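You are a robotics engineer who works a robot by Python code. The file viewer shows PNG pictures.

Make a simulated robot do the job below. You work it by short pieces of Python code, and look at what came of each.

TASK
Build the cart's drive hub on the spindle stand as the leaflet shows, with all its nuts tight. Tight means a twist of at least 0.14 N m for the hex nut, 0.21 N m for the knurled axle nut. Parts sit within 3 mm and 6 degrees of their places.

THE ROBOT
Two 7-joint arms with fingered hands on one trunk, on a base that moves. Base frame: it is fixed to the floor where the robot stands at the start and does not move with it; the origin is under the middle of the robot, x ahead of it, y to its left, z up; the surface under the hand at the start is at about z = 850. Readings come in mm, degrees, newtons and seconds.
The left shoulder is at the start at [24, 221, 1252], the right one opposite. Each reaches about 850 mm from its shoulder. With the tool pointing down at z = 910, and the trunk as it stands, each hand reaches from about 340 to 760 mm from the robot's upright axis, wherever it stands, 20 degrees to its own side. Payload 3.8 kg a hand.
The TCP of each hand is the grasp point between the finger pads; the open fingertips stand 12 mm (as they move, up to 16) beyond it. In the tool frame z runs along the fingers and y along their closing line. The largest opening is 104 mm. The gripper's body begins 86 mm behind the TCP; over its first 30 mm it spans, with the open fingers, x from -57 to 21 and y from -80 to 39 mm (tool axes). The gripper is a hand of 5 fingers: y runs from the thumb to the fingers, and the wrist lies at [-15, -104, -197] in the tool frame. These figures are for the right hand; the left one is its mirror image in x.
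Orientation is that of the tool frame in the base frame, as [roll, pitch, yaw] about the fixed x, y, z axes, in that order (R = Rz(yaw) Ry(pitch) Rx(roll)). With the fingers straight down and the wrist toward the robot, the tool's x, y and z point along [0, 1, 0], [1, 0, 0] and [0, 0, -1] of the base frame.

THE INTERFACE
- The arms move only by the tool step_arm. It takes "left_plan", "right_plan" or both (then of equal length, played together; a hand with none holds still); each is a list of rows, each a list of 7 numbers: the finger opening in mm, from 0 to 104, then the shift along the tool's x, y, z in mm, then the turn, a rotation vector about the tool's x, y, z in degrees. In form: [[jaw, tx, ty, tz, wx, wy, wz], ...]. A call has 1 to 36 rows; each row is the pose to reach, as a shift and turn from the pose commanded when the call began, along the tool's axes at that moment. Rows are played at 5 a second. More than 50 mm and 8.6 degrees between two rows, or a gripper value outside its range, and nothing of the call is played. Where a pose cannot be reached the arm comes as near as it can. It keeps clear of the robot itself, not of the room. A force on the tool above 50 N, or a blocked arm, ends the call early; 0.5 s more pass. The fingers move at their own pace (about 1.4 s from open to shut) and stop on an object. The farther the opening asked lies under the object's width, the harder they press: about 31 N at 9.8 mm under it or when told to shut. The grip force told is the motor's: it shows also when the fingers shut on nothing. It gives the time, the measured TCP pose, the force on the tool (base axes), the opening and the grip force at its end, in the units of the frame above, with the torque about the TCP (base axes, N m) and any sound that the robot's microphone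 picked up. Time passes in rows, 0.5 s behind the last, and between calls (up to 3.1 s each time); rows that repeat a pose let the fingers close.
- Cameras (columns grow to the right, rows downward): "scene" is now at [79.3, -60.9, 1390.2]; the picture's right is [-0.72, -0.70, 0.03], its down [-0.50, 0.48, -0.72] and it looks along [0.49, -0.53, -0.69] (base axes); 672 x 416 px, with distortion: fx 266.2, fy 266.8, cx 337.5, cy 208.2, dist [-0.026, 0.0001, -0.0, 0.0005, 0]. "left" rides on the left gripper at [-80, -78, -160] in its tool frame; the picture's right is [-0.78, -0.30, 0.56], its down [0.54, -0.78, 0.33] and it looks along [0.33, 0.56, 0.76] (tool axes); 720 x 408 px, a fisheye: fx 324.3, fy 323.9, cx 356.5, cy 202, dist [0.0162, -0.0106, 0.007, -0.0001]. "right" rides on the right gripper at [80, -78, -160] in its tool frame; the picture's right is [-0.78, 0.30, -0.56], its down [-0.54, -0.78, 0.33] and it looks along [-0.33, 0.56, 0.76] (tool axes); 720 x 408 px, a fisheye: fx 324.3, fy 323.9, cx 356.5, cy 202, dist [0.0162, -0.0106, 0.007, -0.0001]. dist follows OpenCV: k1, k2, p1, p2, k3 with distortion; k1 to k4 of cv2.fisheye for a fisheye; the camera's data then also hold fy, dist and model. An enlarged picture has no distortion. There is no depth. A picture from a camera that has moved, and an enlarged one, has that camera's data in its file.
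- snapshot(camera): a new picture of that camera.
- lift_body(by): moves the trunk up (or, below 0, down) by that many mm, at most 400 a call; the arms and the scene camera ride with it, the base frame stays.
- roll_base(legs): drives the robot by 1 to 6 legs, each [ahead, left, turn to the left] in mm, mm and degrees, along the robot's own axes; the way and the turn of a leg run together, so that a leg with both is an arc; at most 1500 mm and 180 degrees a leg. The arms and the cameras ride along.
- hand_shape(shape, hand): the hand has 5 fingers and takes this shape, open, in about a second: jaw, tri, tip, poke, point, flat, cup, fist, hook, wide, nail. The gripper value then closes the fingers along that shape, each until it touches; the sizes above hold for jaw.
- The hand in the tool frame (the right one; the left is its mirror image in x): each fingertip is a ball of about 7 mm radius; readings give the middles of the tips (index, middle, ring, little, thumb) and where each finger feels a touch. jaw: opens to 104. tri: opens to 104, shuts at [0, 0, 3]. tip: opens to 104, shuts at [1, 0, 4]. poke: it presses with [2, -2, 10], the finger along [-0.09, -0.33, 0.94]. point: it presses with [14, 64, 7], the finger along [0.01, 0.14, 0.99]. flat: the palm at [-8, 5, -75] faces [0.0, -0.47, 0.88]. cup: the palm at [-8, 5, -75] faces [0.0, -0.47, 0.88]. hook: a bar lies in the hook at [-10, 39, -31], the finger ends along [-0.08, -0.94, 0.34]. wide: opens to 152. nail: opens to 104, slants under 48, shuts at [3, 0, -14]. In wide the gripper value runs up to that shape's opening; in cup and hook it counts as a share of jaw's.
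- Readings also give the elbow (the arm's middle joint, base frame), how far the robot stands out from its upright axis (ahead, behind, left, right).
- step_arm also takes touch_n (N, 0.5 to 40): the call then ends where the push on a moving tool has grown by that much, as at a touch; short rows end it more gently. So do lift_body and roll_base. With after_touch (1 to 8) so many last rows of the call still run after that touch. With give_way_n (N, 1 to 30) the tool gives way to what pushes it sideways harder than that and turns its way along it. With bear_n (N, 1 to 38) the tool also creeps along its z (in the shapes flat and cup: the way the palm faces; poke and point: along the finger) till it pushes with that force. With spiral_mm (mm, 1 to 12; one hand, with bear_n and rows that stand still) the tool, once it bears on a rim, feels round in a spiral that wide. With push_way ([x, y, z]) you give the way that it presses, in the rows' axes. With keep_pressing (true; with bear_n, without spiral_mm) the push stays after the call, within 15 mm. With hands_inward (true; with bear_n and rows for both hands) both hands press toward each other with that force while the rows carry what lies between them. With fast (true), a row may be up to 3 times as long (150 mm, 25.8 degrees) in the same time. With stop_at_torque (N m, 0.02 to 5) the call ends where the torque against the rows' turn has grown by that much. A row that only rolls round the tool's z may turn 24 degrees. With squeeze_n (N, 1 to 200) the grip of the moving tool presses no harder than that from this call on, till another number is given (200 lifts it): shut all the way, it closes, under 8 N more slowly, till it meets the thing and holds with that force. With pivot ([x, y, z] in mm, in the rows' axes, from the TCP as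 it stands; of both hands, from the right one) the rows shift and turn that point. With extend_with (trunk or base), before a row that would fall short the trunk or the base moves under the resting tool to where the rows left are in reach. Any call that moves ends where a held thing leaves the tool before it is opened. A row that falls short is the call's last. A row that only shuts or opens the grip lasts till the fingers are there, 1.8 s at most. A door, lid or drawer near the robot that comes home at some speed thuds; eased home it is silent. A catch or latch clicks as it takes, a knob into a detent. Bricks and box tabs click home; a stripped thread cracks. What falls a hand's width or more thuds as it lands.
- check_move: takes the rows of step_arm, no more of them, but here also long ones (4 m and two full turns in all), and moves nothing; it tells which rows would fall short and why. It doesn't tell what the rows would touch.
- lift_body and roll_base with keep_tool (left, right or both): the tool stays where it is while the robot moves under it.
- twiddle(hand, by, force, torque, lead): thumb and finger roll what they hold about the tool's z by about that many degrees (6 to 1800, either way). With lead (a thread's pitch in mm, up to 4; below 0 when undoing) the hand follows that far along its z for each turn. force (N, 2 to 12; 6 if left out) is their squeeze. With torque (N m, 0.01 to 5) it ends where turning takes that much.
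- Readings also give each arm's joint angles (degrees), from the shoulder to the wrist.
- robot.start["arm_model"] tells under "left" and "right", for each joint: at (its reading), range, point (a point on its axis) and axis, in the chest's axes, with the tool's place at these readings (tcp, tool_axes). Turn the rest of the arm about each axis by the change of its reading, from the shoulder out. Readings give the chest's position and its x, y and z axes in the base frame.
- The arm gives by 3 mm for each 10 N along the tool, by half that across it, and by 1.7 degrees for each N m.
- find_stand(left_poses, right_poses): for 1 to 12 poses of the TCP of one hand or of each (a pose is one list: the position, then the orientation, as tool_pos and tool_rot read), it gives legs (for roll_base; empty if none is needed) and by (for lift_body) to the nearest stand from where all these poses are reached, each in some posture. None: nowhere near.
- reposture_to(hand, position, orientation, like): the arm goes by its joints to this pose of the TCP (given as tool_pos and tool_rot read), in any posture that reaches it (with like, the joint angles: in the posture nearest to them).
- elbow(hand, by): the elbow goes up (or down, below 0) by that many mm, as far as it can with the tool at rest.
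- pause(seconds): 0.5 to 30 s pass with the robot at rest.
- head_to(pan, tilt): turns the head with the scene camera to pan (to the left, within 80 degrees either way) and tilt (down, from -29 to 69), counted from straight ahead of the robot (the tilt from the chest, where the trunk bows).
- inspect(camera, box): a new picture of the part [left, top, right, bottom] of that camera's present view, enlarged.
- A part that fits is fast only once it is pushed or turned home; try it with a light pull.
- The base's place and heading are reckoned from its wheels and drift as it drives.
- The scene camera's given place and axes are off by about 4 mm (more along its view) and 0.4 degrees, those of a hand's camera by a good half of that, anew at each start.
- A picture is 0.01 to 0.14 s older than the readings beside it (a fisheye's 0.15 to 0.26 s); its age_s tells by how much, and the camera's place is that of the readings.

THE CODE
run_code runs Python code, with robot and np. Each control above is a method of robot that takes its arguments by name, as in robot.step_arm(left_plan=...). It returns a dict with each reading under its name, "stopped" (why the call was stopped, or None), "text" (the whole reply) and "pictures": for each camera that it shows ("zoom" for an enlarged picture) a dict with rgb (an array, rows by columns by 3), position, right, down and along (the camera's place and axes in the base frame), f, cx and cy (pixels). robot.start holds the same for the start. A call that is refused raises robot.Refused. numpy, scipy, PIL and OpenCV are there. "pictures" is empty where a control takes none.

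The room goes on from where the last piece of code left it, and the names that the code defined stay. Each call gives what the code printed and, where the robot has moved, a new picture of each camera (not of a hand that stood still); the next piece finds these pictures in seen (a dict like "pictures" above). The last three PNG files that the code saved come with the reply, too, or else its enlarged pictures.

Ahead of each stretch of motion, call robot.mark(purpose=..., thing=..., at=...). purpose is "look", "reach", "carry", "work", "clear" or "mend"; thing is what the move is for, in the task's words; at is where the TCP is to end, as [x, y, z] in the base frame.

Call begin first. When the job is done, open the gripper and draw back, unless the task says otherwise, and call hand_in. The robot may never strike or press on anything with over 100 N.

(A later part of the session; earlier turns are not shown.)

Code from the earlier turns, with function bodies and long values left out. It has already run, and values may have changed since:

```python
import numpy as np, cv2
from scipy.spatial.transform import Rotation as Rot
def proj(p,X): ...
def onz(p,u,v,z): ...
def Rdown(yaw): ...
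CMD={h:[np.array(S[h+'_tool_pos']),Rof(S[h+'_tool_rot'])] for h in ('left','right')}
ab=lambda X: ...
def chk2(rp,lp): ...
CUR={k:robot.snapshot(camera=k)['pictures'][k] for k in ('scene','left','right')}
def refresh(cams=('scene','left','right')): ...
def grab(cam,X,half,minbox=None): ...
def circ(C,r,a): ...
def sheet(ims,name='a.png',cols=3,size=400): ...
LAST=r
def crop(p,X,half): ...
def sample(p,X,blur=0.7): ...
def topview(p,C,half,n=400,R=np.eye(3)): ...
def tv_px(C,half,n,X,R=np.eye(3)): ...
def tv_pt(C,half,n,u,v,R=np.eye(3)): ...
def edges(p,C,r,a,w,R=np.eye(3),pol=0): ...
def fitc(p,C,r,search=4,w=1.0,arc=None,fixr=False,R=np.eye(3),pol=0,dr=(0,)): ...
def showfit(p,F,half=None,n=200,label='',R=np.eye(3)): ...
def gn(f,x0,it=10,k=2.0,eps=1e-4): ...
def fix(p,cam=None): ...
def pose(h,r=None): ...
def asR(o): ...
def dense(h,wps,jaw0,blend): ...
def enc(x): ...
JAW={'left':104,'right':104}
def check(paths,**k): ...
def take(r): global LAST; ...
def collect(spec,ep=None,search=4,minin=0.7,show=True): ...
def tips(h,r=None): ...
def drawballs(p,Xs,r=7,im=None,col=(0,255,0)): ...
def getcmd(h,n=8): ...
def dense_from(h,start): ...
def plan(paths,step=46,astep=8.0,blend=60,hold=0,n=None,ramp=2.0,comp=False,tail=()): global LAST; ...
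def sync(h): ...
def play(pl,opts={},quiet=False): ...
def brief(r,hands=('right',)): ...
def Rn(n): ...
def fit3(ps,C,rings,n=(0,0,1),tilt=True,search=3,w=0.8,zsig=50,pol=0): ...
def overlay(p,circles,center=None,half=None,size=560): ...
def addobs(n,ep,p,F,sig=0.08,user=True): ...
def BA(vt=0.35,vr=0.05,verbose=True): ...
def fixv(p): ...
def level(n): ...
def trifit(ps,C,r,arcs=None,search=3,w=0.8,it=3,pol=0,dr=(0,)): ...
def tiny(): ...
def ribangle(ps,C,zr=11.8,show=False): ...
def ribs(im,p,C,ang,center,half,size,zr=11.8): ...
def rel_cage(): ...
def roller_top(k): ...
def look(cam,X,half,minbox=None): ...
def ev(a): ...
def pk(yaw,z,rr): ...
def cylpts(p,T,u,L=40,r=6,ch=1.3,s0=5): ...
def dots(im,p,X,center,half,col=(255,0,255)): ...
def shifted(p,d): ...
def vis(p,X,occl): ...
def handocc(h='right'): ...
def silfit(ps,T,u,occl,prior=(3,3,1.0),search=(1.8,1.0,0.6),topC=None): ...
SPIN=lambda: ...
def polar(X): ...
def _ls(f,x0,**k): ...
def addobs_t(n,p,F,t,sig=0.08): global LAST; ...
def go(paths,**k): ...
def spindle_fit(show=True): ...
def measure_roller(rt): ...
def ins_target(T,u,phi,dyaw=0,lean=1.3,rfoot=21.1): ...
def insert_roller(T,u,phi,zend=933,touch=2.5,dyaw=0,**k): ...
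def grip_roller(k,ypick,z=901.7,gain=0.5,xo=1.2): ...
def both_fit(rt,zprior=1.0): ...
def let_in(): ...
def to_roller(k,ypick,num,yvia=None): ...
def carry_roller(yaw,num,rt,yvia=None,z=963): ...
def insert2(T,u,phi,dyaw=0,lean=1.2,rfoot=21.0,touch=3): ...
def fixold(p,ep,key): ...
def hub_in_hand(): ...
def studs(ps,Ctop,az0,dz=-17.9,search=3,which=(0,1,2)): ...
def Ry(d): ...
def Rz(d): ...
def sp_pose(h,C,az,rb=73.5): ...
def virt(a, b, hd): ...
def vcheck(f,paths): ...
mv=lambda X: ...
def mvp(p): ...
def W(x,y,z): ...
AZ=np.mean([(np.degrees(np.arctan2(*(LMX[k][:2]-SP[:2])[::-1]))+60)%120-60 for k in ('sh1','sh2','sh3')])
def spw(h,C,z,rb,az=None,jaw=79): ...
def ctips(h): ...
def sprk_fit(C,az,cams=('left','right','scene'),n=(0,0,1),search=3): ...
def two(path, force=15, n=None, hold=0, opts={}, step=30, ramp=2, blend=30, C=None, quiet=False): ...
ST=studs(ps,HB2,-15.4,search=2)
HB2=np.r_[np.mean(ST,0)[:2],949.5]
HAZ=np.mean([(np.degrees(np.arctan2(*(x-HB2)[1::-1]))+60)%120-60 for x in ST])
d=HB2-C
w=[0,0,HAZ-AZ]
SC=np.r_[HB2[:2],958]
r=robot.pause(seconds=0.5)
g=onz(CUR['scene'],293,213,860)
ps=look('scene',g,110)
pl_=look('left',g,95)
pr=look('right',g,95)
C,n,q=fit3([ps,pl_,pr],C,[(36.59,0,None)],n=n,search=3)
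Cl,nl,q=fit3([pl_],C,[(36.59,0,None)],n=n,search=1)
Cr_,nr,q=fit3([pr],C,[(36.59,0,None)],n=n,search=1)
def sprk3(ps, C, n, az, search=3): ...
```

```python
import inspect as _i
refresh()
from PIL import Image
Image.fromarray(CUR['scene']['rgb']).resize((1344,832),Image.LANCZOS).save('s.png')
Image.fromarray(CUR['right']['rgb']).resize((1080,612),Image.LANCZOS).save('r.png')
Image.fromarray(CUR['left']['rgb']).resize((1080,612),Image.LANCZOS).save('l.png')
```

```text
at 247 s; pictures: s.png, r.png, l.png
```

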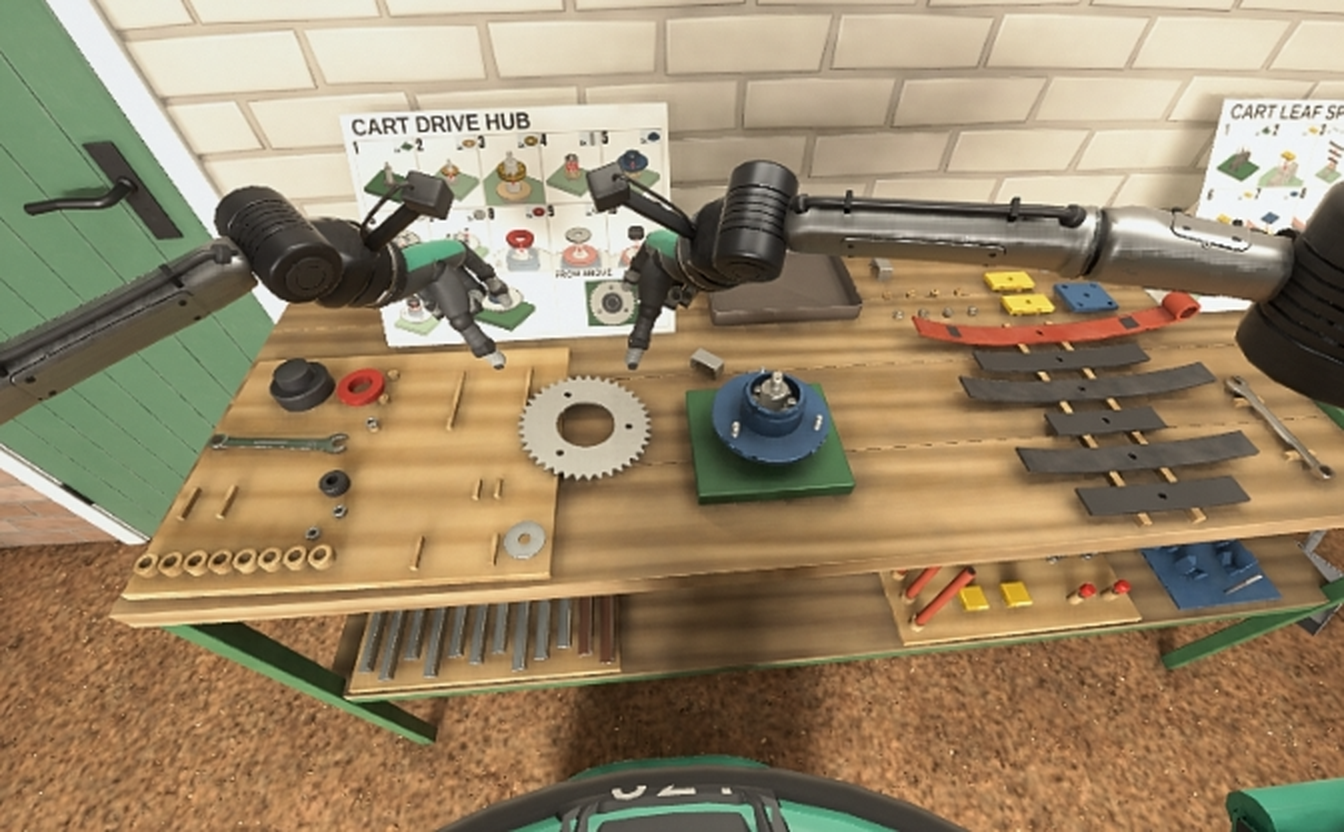

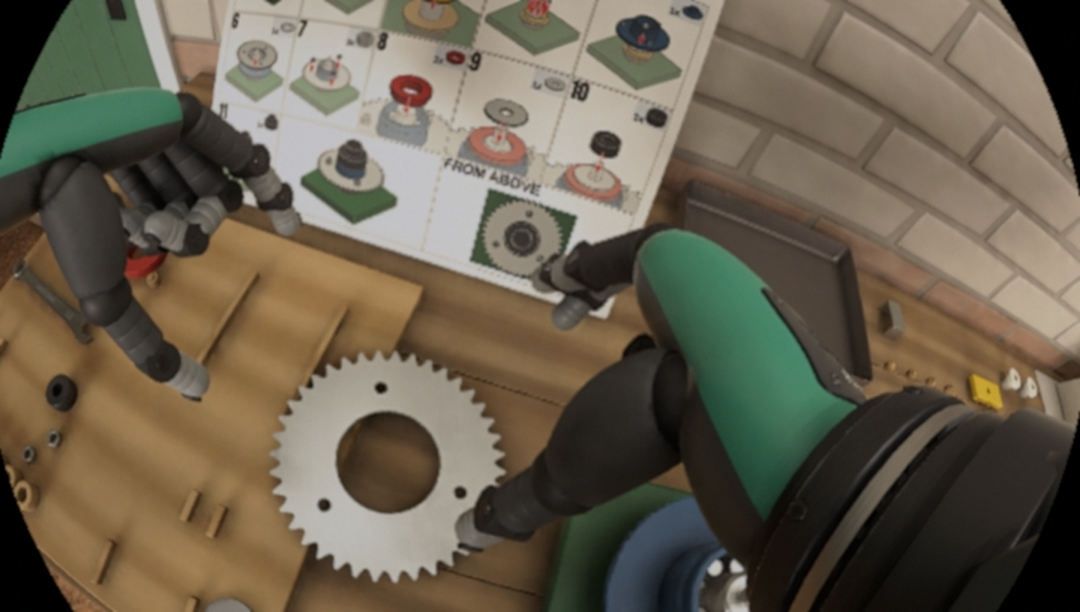

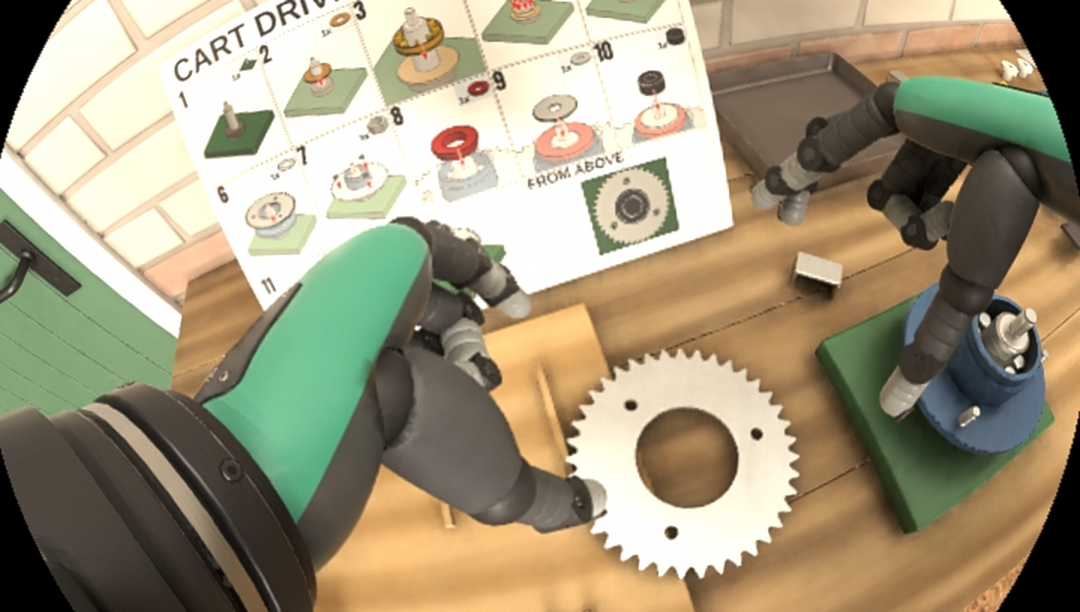

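```python
ps=[look(c,Cl,92) for c in ('scene','left','right')]
Cs,ns,azs,rms,used=sprk3(ps,np.array([446.3,-650.2,864.0]),np.array([-0.04,-0.12,0.99]),10.3)
print(Cs,ns,azs,rms,used)
Rs=Rn(ns)
taz=azs-3*360/39
er=Rs@ev(taz); print('er',er,'tooth az',taz)
for r_ in (20,30,36.6,57,83,90): print(r_, Cs+r_*er-4*ns)
def Rx(d): return Rot.from_euler('x',d,degrees=True).as_matrix()
def grip_pose(tilt=7.0,depth=6.0,rt=57.5):
    z=-ns; y=er; x=np.cross(y,z); R=np.stack([x,y,z],1)
    R=R@Rx(-tilt)   # check sign below
    return R
for s in (1,-1):
    R=grip_pose(s*7); print(s,'thumb-finger height along n', (R@np.array([0,-28,3])-R@np.array([0,28,3]))@ns, Rot.from_matrix(R).as_euler('xyz',degrees=True))
sheet([overlay(p,[(Cs,36.6,ns),(Cs,83,ns)]+[(Cs+54*Rs@ev(azs+120*k),4.65,ns) for k in range(3)],Cs,100) for p in ps],size=520)
```

```text
[ 445.74 -651.19  864.16] [-0.04 -0.12  0.99] 10.268436513978836 0.15 [0, 1, 2, 3, 0, 1, 2, 3, 0, 1, 2, 3]
er [ 0.95 -0.3   0.  ] tooth az -17.42387117832886
20 [ 464.96 -656.75  860.2 ]
30 [ 474.5  -659.76  860.21]
36.6 [ 480.79 -661.75  860.21]
57 [ 500.24 -667.91  860.22]
83 [ 525.03 -675.75  860.23]
90 [ 531.7  -677.86  860.23]
1 thumb-finger height along n -6.824683230688261 [172.98  -7.23  72.45]
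-1 thumb-finger height along n 6.824683230688259 [-173.02   -7.23   72.45]
at 247 s; pictures: a.png
```

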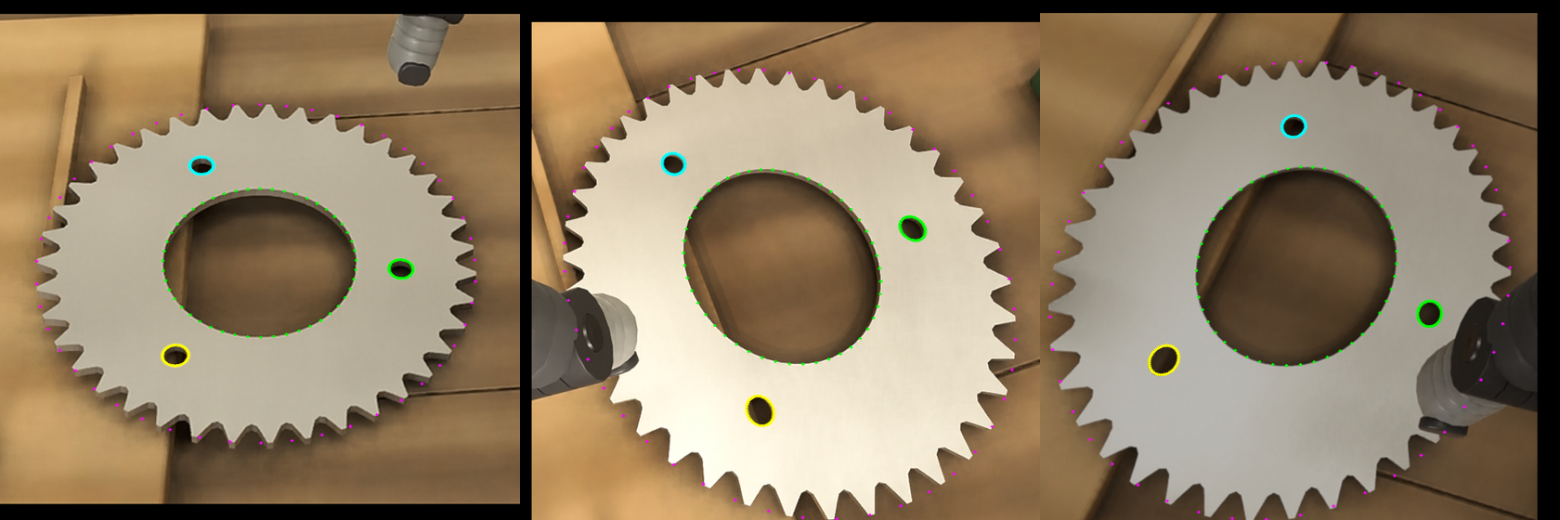

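```python
RG=grip_pose(7.4)
# TCP for: thumb ball centre 6.0 below the top face, mid of pinch at r=57.5
mid=Cs+57.5*er-2.7*ns      # mid point between thumb ball and finger balls
PG=mid-RG@np.array([0,0,3.0])
print('grasp TCP',PG, 'thumb',PG+RG@[0,-28,2.6], 'fing',PG+RG@[0,28,3.4])
pre=PG+28*ns
paths={'right':[(pre+[-6,-10,50],RG,70),(pre,RG,66)],'left':[(np.array([475,-430,1020.]),Rdown(45)@Ry(-25),79)]}
check(paths)
robot.mark(purpose='mend',thing='fallen sprocket',at=[float(v) for v in PG])
r=go(paths,hold=3)
print(np.array(LAST['right_fingertips']))
```

```text
grasp TCP [ 500.19 -668.45  864.46] thumb [ 474.27 -659.44  858.31] fing [ 527.07 -676.99  864.7 ]
7 rows: every row is in reach
t=248.9 stopped=None
 right pos [499.1, -671.9, 891.7] rot [172.5, -7.4, 72.5] F [-0.3, -0.4, 0.6] M [-0.02, -0.01, 0.0] gap 66.2 grip 0.1 q [81, 7, -106, 73, 35, -55, 95]
 left pos [474.8, -428.7, 1020.9] rot [-179.9, 25.3, 45.2] F [-0.5, -0.2, 0.1] M [0.01, 0.0, 0.03] gap 77.3 grip 0.0 q [55, 76, -56, 94, 114, -56, -14]
 left_mean force: [-0.3, 0.0, 0.0] | right_mean force: [0.38, 0.12, -0.29]
  meas-cmd [-0.01 -0.09 -0.54] cmd [ 499.11 -671.81  892.24] rows 10
  meas-cmd [-0.2  1.3  0.9] cmd [ 475. -430. 1020.] rows 10
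  meas-target [-0.01 -0.09 -0.54]
  meas-target [-0.2  1.3  0.9]
[[  8.8  40.2   4.4]
 [ -8.9  40.4   3.9]
 [-24.6  -6.6 -55. ]
 [-36.6  -8.7 -61.2]
 [  0.  -40.7   3.1]]
at 249 s; pictures: scene, right, left
```

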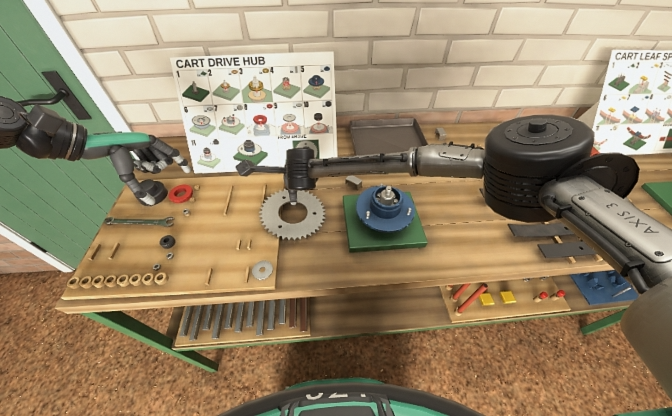

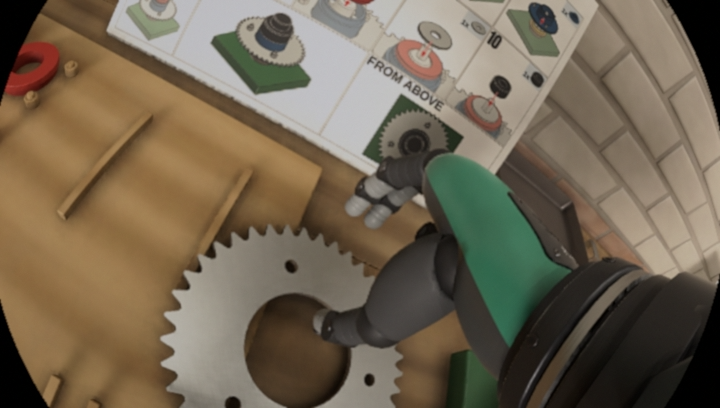

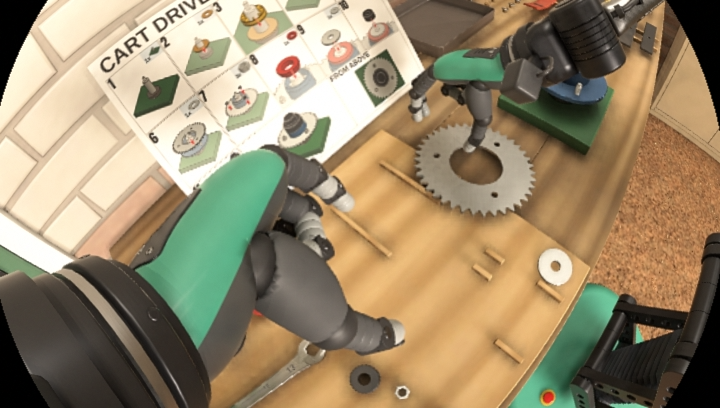

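```python
pr=look('right',Cs+20*er,75); pl_=look('left',Cs+20*er,95); psn=look('scene',Cs,95)
for nm,pp in (('right',[pr]),('scene',[psn]),('left',[pl_]),('all',[pr,psn,pl_])):
    try:
        C1,n1,a1,rms,used=sprk3(pp,Cs,ns,azs); print(nm,C1,n1,round(a1,2),rms,used)
    except Exception as e: print(nm,e)
T=ctips('right')[[0,1,4]]
print('tips in plate frame',[(np.round([(t-Cs)@er,(t-Cs)@np.cross(ns,er),(t-Cs)@ns],1)) for t in T])
ims=[]
for p in (pr,pl_,psn):
    q=dict(p); q['rgb']=drawballs(p,list(T)); q['rgb']=drawballs(p,list(T-28*ns),im=q['rgb'],col=(255,0,0))
    ims.append(overlay(q,[(Cs,36.6,ns)],Cs+55*er+10*ns,65))
sheet(ims,size=520)
```

```text
right [ 445.81 -650.49  867.26] [-0.04 -0.13  0.99] 10.4 0.05 [1]
scene [ 445.69 -651.14  864.13] [-0.04 -0.12  0.99] 10.29 0.11 [0, 1, 2, 3]
left need at least one array to concatenate
all [ 446.48 -651.23  863.19] [-0.04 -0.12  0.99] 10.26 0.35 [1, 0, 1, 2, 3, 2]
tips in plate frame [array([97.5,  8.8, 29.1]), array([97.7, -8.9, 29.6]), array([17.2, -0. , 20. ])]
at 249 s; pictures: a.png
```

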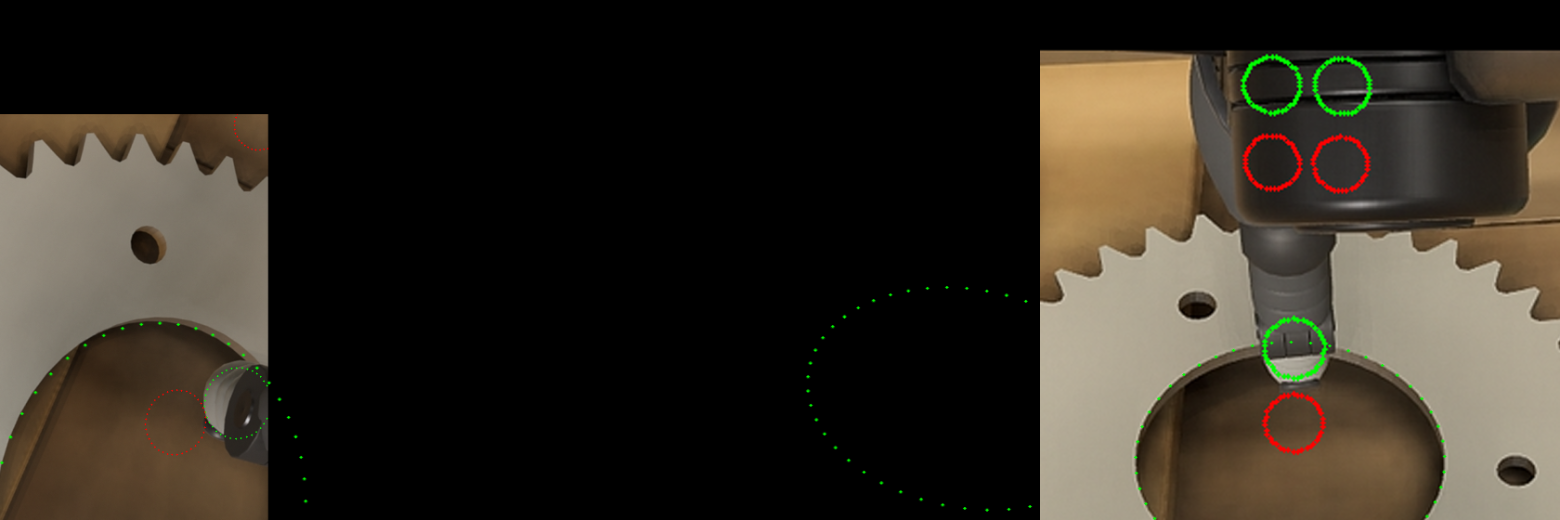

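```python
refresh()
pr=look('right',Cs+20*er,95); pl_=look('left',Cs+20*er,105); psn=look('scene',Cs,95)
for nm,pp in (('right',[pr]),('scene',[psn]),('left',[pl_]),('all',[pr,psn,pl_])):
    try:
        C1,n1,a1,rms,used=sprk3(pp,Cs,ns,azs); print(nm,C1,n1,round(a1,2),rms,used)
    except Exception as e: print(nm,e)
T=ctips('right')[[0,1,4]]
ims=[]
for p in (pr,pl_,psn):
    q=dict(p); q['rgb']=drawballs(p,list(T)); q['rgb']=drawballs(p,list(T-28*ns),im=q['rgb'],col=(255,0,0))
    ims.append(overlay(q,[(Cs,36.6,ns)],Cs+55*er+10*ns,65))
sheet(ims,size=520)
```

```text
right [ 446.89 -651.25  865.05] [-0.04 -0.12  0.99] 10.31 0.11 [0, 1, 2, 3]
scene [ 445.56 -651.11  864.26] [-0.04 -0.12  0.99] 10.24 0.11 [0, 1, 2, 3]
left [ 446.59 -651.94  862.87] [-0.05 -0.12  0.99] 10.13 0.11 [0, 1, 2, 3]
all [ 446.54 -651.43  863.38] [-0.04 -0.12  0.99] 10.18 0.37 [0, 1, 2, 3, 0, 1, 2, 3, 0, 1, 2, 3]
at 249 s; pictures: a.png
```

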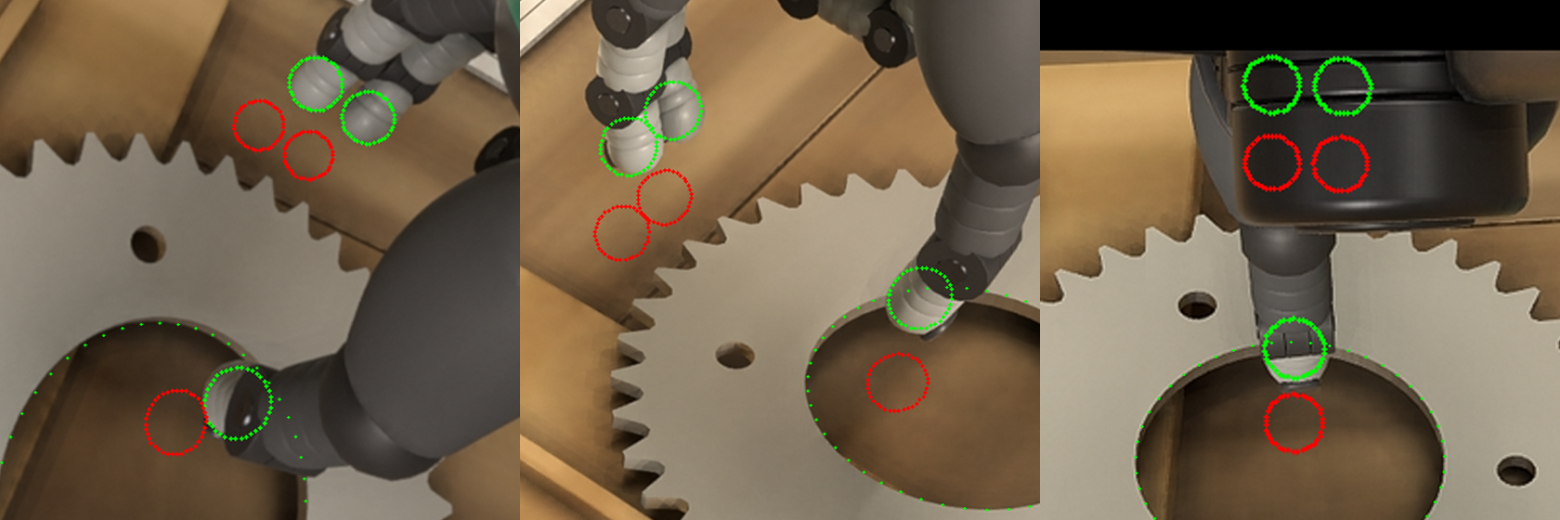

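```python
PG2=PG+np.array([1.0,-0.15,0.6])
r=go({'right':[(PG2+14*ns,RG,54),(PG2-1.0*ns,RG,52)]},step=6,ramp=1,opts=dict(touch_n=3))
print(np.array(LAST['right_fingertips'])); 
T=tips('right')[[0,1,4]]
print('tips in plate frame',[(np.round([(t-Cs)@er,(t-Cs)@np.cross(ns,er),(t-Cs)@ns],1)) for t in T])
refresh()
pr=look('right',Cs+30*er,85); pl_=look('left',Cs+30*er,85); psn=look('scene',Cs,95)
for nm,pp in (('right',[pr]),('scene',[psn])):
    try:
        C1,n1,a1,rms,used=sprk3(pp,Cs,ns,azs); print(nm,C1,n1,round(a1,2),rms,used)
    except Exception as e: print(nm,e)
sheet([overlay(p,[],Cs+55*er+5*ns,55) for p in (pr,pl_,psn)],size=520)
```

```text
t=251.0 stopped=stopped in row 6 (right hand): the force on the tool changed by as much as was asked; the commanded pose now lies on the row's line, as far along as the tool got
 right pos [501.5, -668.6, 866.3] rot [172.5, -7.4, 72.5] F [-1.0, -0.4, 0.8] M [0.01, 0.03, 0.0] gap 52.5 grip 0.0 q [77, 5, -107, 68, 33, -52, 95]
 right_touch: [-, -, -, -, [-6.5, -37.0, 11.5]]
  meas-cmd [ 0.68  0.35 -0.82] cmd [ 500.82 -668.95  867.12] rows 6
  meas-target [ 0.28 -0.12  2.23]
[[  9.4  33.3   4.4]
 [ -9.4  33.    4.2]
 [-24.6  -6.6 -55. ]
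 [-36.2  -8.1 -60.5]
 [  0.2 -33.5   3.6]]
tips in plate frame [array([92. ,  9.9,  2.1]), array([91.7, -8.9,  2.2]), array([25.7,  0.7, -5.9])]
right [ 445.32 -652.14  865.19] [-0.04 -0.11  0.99] 10.28 0.09 [0, 1, 2, 3]
scene [ 445.26 -651.14  864.4 ] [-0.04 -0.12  0.99] 10.24 0.11 [0, 1, 2, 3]
at 251 s; pictures: scene, right, a.png
```

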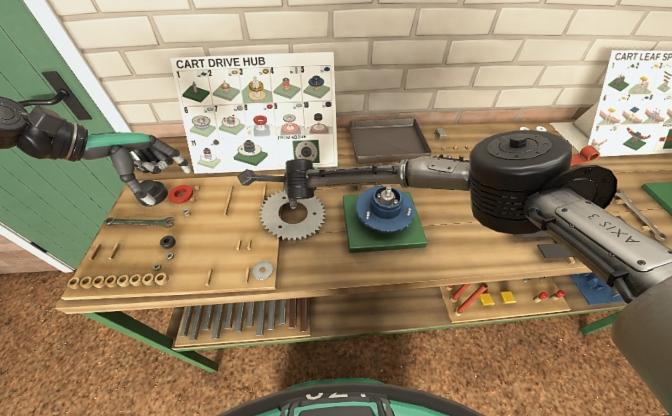

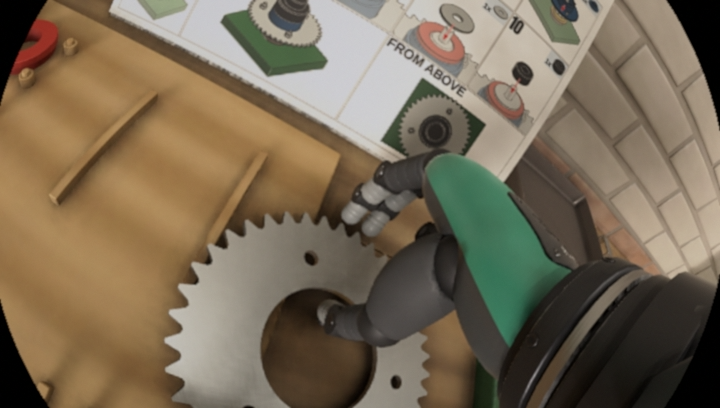

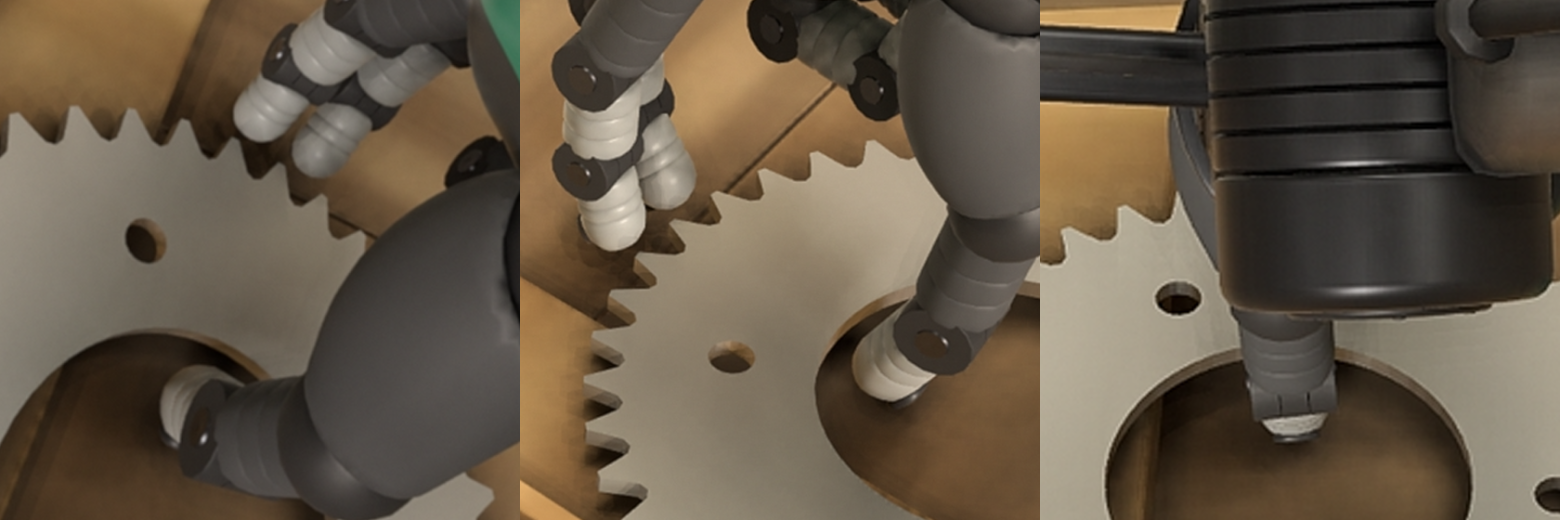

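```python
p0,R0=CMD['right']; th=p0+R0@np.array([0,-33.5,3.6])
RG2=grip_pose(5.0)
P1=th-RG2@np.array([0,-33.5,3.6])-0.7*ns-0.5*er
r=go({'right':[(P1,RG2,50)]},n=1,tail=(40,0,0,0),opts=dict(squeeze_n=200))
print(np.array(LAST['right_fingertips'])); 
refresh()
pr=look('right',Cs+30*er,85); pl_=look('left',Cs+30*er,85); psn=look('scene',Cs,95)
for nm,pp in (('scene',[psn]),('right',[pr])):
    try:
        C1,n1,a1,rms,used=sprk3(pp,Cs,ns,azs); print(nm,C1,n1.round(3).tolist(),round(a1,2),rms,used)
    except Exception as e: print(nm,e)
def inplate(C,n,az):
    e=Rn(n)@ev(az-3*360/39); T=ctips('right')[[0,1,4]]
    print('tips in plate frame',[(np.round([(t-C)@e,(t-C)@np.cross(n,e),(t-C)@n],1)) for t in T])
inplate(C1,n1,a1)
sheet([overlay(p,[],Cs+55*er+5*ns,55) for p in (pr,pl_,psn)],size=520)
```

```text
t=252.8 stopped=None
 right pos [501.2, -668.6, 864.5] rot [174.8, -7.4, 72.6] F [1.1, 0.2, 0.5] M [-0.03, -0.06, 0.01] gap 34.1 grip 30.6 q [77, 4, -106, 66, 36, -52, 92]
 left_mean force: [-0.19, -0.13, -0.14] | right_mean force: [0.48, -0.26, 0.13] | right_touch: [[8.3, 22.2, 3.1], [-8.5, 22.8, 3.2], -, -, [0.4, -21.3, 2.1]]
  meas-cmd [ 0.49  0.06 -0.53] cmd [ 500.71 -668.66  865.03] rows 5
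  meas-target [ 0.49  0.06 -0.53]
[[  8.6  26.    5.3]
 [ -8.9  27.2   2.3]
 [-25.   -5.2 -66.1]
 [-37.1  -6.4 -71. ]
 [  0.7 -25.5   3.7]]
scene [ 445.45 -651.16  864.28] [-0.04, -0.119, 0.992] 10.24 0.11 [0, 1, 2, 3]
right [ 445.4  -650.97  865.59] [-0.039, -0.118, 0.992] 10.15 0.09 [0, 1, 2, 3]
tips in plate frame [array([84.4,  8.5, -3.6]), array([85.4, -9. , -0.6]), array([33. ,  0.5, -6.5])]
at 253 s; pictures: scene, right, a.png
```

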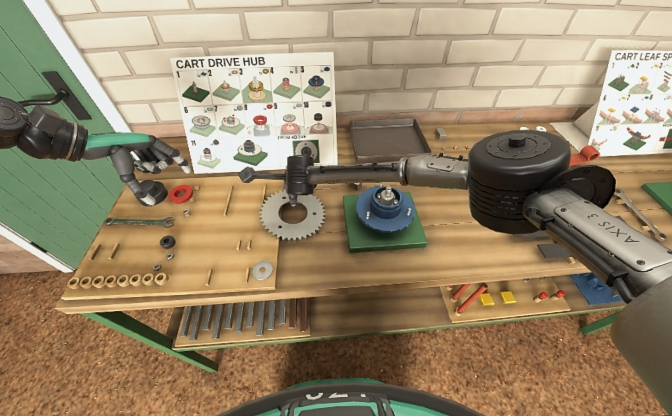

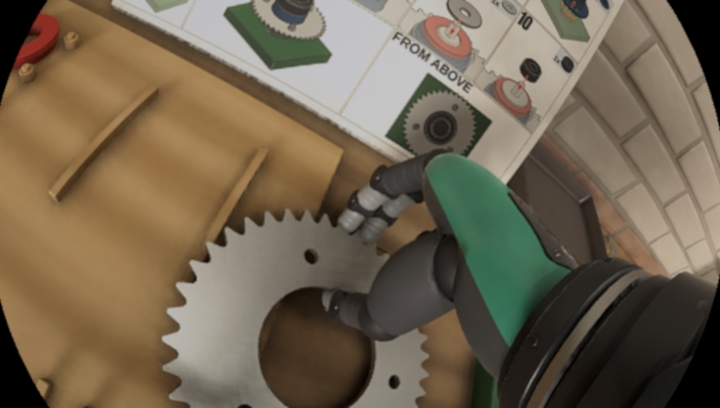

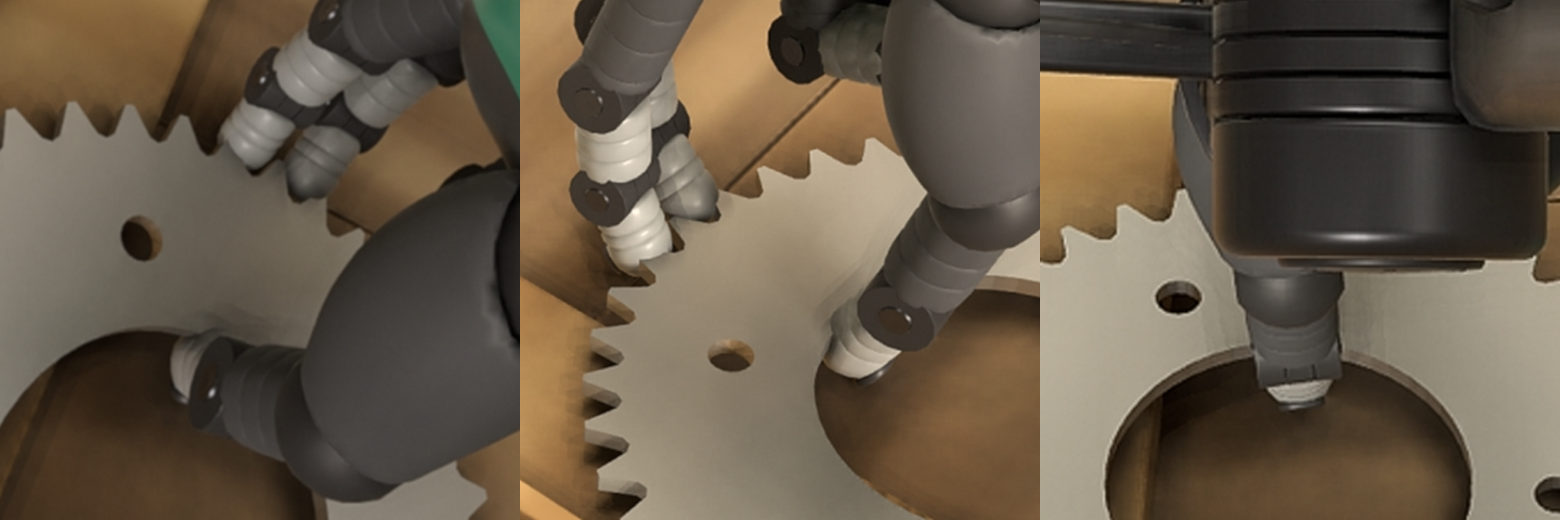

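```python
def held(tag='',cams=('right','scene'),show=True):
    # plate pose predicted from the grasp offset, measured in each camera
    global OFF
    refresh(); p,R=CMD['right']; C=p+R@OFF[0]; n=R@OFF[1]; e=R@OFF[2]; el=Rn(n).T@e; az=np.degrees(np.arctan2(el[1],el[0]))
    out={}; ims=[]
    for c in cams:
        q=look(c,C,100)
        try:
            C1,n1,a1,rms,used=sprk3([q],C,n,az,search=5); out[c]=(C1,n1,a1)
            print(c,'C',C1,'n',n1.round(3).tolist(),'az %.2f'%a1,rms,used,'| tool C',R.T@(C1-p),'n',(R.T@n1).round(3).tolist())
            ims.append(overlay(q,[(C1,36.6,n1)]+[(C1+54*Rn(n1)@ev(a1+120*k),4.65,n1) for k in range(3)],C1,100))
        except Exception as ex: print(c,'fail',ex); ims.append(None if q is None else overlay(q,[(C,36.6,n)],C,100))
    if show: sheet(ims,size=520,cols=len(cams))
    return out
def setoff(C,n,az):
    global OFF
    p,R=CMD['right']; OFF=[R.T@(C-p),R.T@n,R.T@(Rn(n)@ev(az))]
setoff(C1,n1,a1); print(OFF)
robot.mark(purpose='carry',thing='sprocket',at=[float(v) for v in CMD['right'][0]+[0,0,22]])
p0,R0=CMD['right']
r=go({'right':[(p0+[0,0,22],R0,0)]},step=5,ramp=2,hold=3)
print(np.array(LAST['right_fingertips']))
o=held()
```

```text
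[array([  0.25, -57.8 ,  -5.62]), array([ 0.  ,  0.09, -1.  ]), array([0.46, 0.88, 0.08])]
t=254.9 stopped=None
 right pos [499.4, -667.9, 885.5] rot [175.0, -7.4, 72.6] F [-0.3, 0.6, -4.2] M [-0.11, -0.27, -0.04] gap 32.0 grip 31.0 q [79, 6, -105, 69, 38, -54, 90]
 left_mean force: [0.44, 0.13, -0.15] | right_mean force: [0.01, 0.1, -4.68] | right_touch: [[7.7, 21.2, 3.7], [-8.0, 22.3, 2.3], -, -, [1.0, -22.0, 4.0]]
  meas-cmd [-1.31  0.76 -1.53] cmd [ 500.71 -668.66  887.03] rows 10
  meas-target [-1.31  0.76 -1.53]
[[  9.3  25.5   3.9]
 [ -9.8  25.7   2.6]
 [-24.4  -3.8 -66.1]
 [-37.5  -5.2 -70.9]
 [  1.  -26.4   3.2]]
right C [ 448.78 -649.69  880.49] n [-0.016, 0.065, 0.998] az 8.07 0.13 [1, 2] | tool C [  1.58 -55.61   1.93] n [0.183, 0.052, -0.982]
scene C [ 442.21 -646.53  884.53] n [-0.061, -0.137, 0.989] az 7.90 0.13 [1, 2, 3] | tool C [  3.11 -62.47  -2.57] n [-0.023, 0.071, -0.997]
at 255 s; pictures: scene, right, a.png
```

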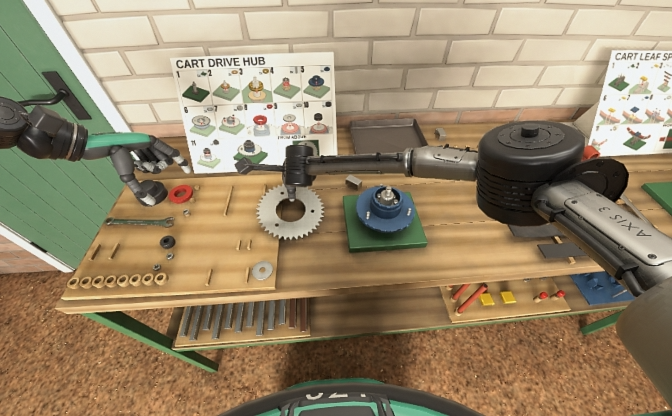

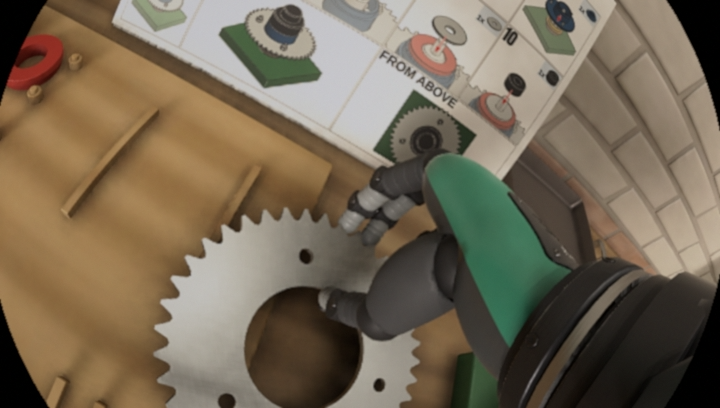

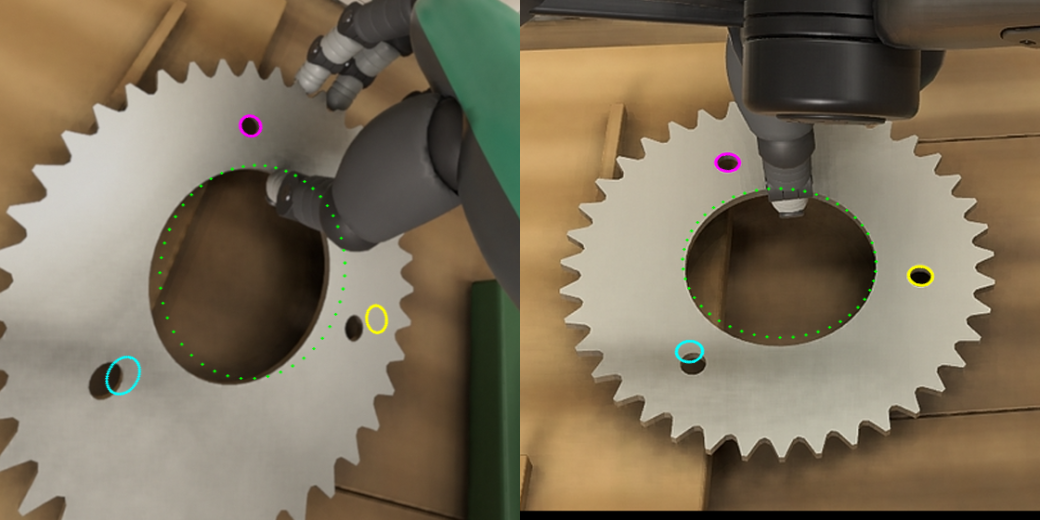

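```python
from scipy.optimize import minimize
def sprk_coarse(ps,C,n,az,piv):
    # search over sag and roll about the pinch, score = edge strength of hole outlines
    G=[]
    for p in ps:
        g=cv2.GaussianBlur(p['rgb'].astype(np.float32).sum(2),(0,0),2.0); G.append(g)
    a=np.linspace(0,2*np.pi,40,endpoint=False); U=np.stack([np.cos(a),np.sin(a),0*a],1)
    R0=Rn(n)
    def geo(x):
        Q=Rot.from_rotvec(np.radians(x[:3])).as_matrix(); return piv+Q@(C-piv)+x[3:6],Q@R0
    def score(x):
        c,R=geo(x); s=0
        cs=[(c,36.6,1.5,1.0)]+[(c+54*R@ev(az+120*k),4.65,1.5,0.6) for k in range(3)]
        for p,g in zip(ps,G):
            for cc,r_,d,w in cs:
                v=[]
                for rr in (r_+d,r_-d):
                    uv=proj(p,cc+rr*U@R.T); v.append(cv2.remap(g,uv[:,0].astype(np.float32)[None],uv[:,1].astype(np.float32)[None],cv2.INTER_LINEAR)[0])
                s+=w*np.mean(np.clip(v[0]-v[1],-50,150))
        return -s
    e=(piv-C)/np.linalg.norm(piv-C); t=np.cross(n,e); best=[]
    for sag in np.arange(-16,17,2):
        for roll in np.arange(-8,9,2):
            for yw in (-3,0,3):
                x=np.r_[sag*t+roll*e+yw*n,0,0,0]; best.append((score(x),x))
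    best.sort(key=lambda b:b[0]); res=[minimize(score,b[1],method='Powell',options=dict(xtol=0.05,maxiter=4)) for b in best[:3]]
    x=min(res,key=lambda s:s.fun).x; c,R=geo(x); nn=R[:,2]; el=Rn(nn).T@(R@ev(az)); return c,nn,np.degrees(np.arctan2(el[1],el[0]))
def held(cams=('right','scene'),show=True,upd=True):
    global OFF
    refresh(); p,R=CMD['right']; C=p+R@OFF[0]; n=R@OFF[1]; e=R@OFF[2]; el=Rn(n).T@e; az=np.degrees(np.arctan2(el[1],el[0]))
    qs=[look(c,C,105) for c in cams]; C,n,az=sprk_coarse([q for q in qs if q is not None],C,n,az,p+R@[0,-22,3])
    out={}; ims=[]
    for c,q in zip(cams,qs):
        try:
            C1,n1,a1,rms,used=sprk3([q],C,n,az,search=2.5); out[c]=(C1,n1,a1)
            print(c,'C',C1,'n',n1.round(3).tolist(),'az %.2f'%a1,rms,used,'| tool C',R.T@(C1-p),'n',(R.T@n1).round(3).tolist())
            ims.append(overlay(q,[(C1,36.6,n1)]+[(C1+54*Rn(n1)@ev(a1+120*k),4.65,n1) for k in range(3)],C1,100))
        except Exception as ex: print(c,'fail',ex); ims.append(None if q is None else overlay(q,[(C,36.6,n)],C,100))
    if show: sheet(ims,size=520,cols=len(cams))
    if upd and 'right' in out: setoff(*out['right'])
    out['q']=dict(zip(cams,qs))
    return out
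OFF0=[o_.copy() for o_ in OFF]
o=held(('right','scene','left'))
inplate(*o['right'])
```

```text
right C [ 446.5  -646.03  878.91] n [-0.145, -0.06, 0.988] az 6.94 0.12 [0, 1, 2, 3] | tool C [  4.16 -59.05   3.55] n [0.024, -0.032, -0.999]
scene C [ 445.48 -646.87  878.  ] n [-0.136, -0.064, 0.989] az 7.94 0.11 [0, 1, 2, 3] | tool C [  2.94 -59.83   4.25] n [0.023, -0.023, -0.999]
left C [ 446.02 -646.34  877.39] n [-0.144, -0.064, 0.987] az 6.96 0.12 [0, 1, 2, 3] | tool C [  3.53 -59.54   4.97] n [0.02, -0.031, -0.999]
tips in plate frame [array([84.1,  9.5, -3. ]), array([85.3, -9.6, -2.1]), array([32.8, -1.5, -0.8])]
at 255 s; pictures: a.png
```

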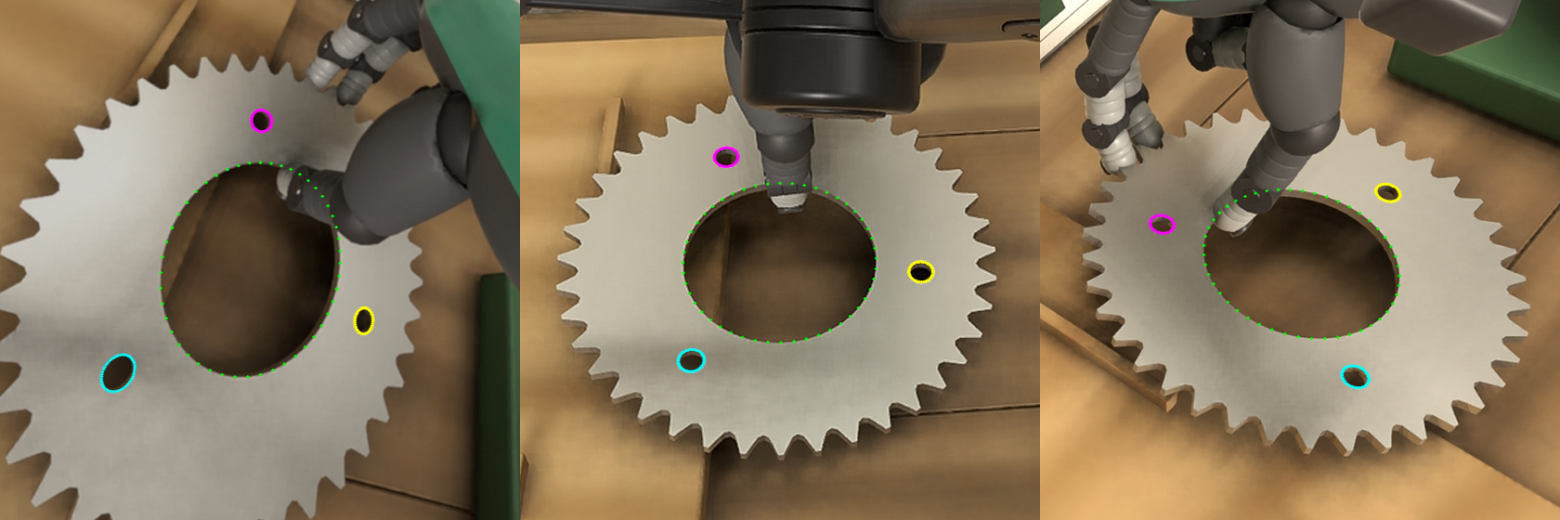

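```python
r=robot.pause(seconds=2); take(r); brief(r)
print(np.array(LAST['right_fingertips']))
o=held(('right','scene'))
inplate(*o['right'])
```

```text
t=256.9 stopped=None
 right pos [499.4, -667.9, 885.3] rot [175.0, -7.4, 72.6] F [0.5, 0.2, -5.4] M [-0.11, -0.24, 0.05] gap 32.0 grip 30.9 q [79, 6, -105, 69, 38, -54, 90]
 left_mean force: [-0.2, 0.03, 0.04] | right_mean force: [-0.04, 0.02, -4.79] | right_touch: [[7.9, 20.5, 3.6], [-8.3, 22.1, 2.3], -, -, [0.2, -21.7, 3.1]]
[[  9.3  25.5   3.9]
 [ -9.8  25.7   2.6]
 [-24.4  -3.8 -66.1]
 [-37.5  -5.2 -70.9]
 [  1.  -26.4   3.2]]
right C [ 445.91 -647.83  878.86] n [-0.138, -0.065, 0.988] az 8.21 0.11 [0, 1, 2, 3] | tool C [  2.27 -59.05   3.36] n [0.022, -0.025, -0.999]
scene C [ 445.34 -647.61  877.67] n [-0.137, -0.065, 0.988] az 8.35 0.11 [0, 1, 2, 3] | tool C [  2.16 -59.76   4.48] n [0.022, -0.023, -0.999]
tips in plate frame [array([84.3,  9.6, -2.5]), array([85.1, -9.5, -1.6]), array([32.7, -0.3, -0.7])]
at 257 s; pictures: scene, a.png
```

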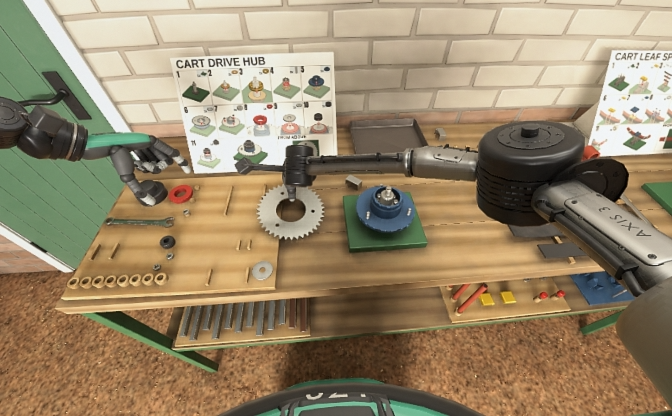

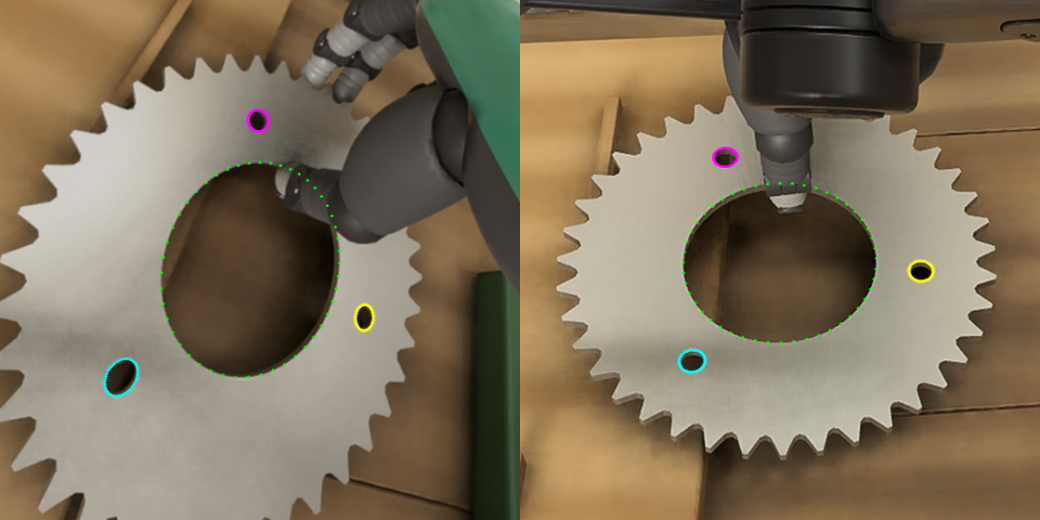

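```python
p0,R0=CMD['right']
R1=Rdown(70)@Rx(3.0)   # near side a little down
print(Rot.from_matrix(R0).as_euler('xyz',degrees=True),Rot.from_matrix(R1).as_euler('xyz',degrees=True), 'plate normal then',R1@OFF[1])
```

```text
[174.98  -7.23  72.45] [-177.   -0.   70.] plate normal then [0.03 0.01 1.  ]
at 257 s; pictures: none, as the robot has not moved
```

```python
R1=Rdown(70)@Rx(-10)
robot.mark(purpose='carry',thing='sprocket',at=[float(v) for v in p0+[0,0,28]])
r=go({'right':[(p0+[0,0,28],R1,0)]},step=12,astep=4,ramp=1,hold=3)
print(np.array(LAST['right_fingertips']))
o=held(('right','scene'))
inplate(*o['right'])
```

```text
t=259.1 stopped=stopped in row 7 (right hand): the held thing left the tool; the commanded pose is now the measured one
 right pos [500.5, -667.1, 917.6] rot [170.1, -0.1, 70.2] F [-0.8, 0.5, 0.0] M [-0.04, 0.01, 0.06] gap 4.7 grip 0.1 q [82, 3, -105, 71, 35, -65, 92]
 left_mean force: [-0.16, 0.11, -0.02] | right_mean force: [-0.02, -0.05, -3.2]
  meas-cmd [-0.2   0.67  0.3 ] cmd [ 500.7  -667.77  917.3 ] rows 7
  meas-target [-0.21  1.56  2.57]
[[  8.2  12.2   4.3]
 [ -8.8  10.1   3.5]
 [-24.9  -7.8 -56.7]
 [-35.3  -7.6 -62. ]
 [  0.1  -9.    3. ]]
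right fail need at least one array to concatenate
scene fail need at least one array to concatenate
Traceback (most recent call last):
  File "code118", line 7, in <module>
    inplate(*o['right'])
             ~^^^^^^^^^
KeyError: 'right'
at 259 s; pictures: scene, right, a.png
```

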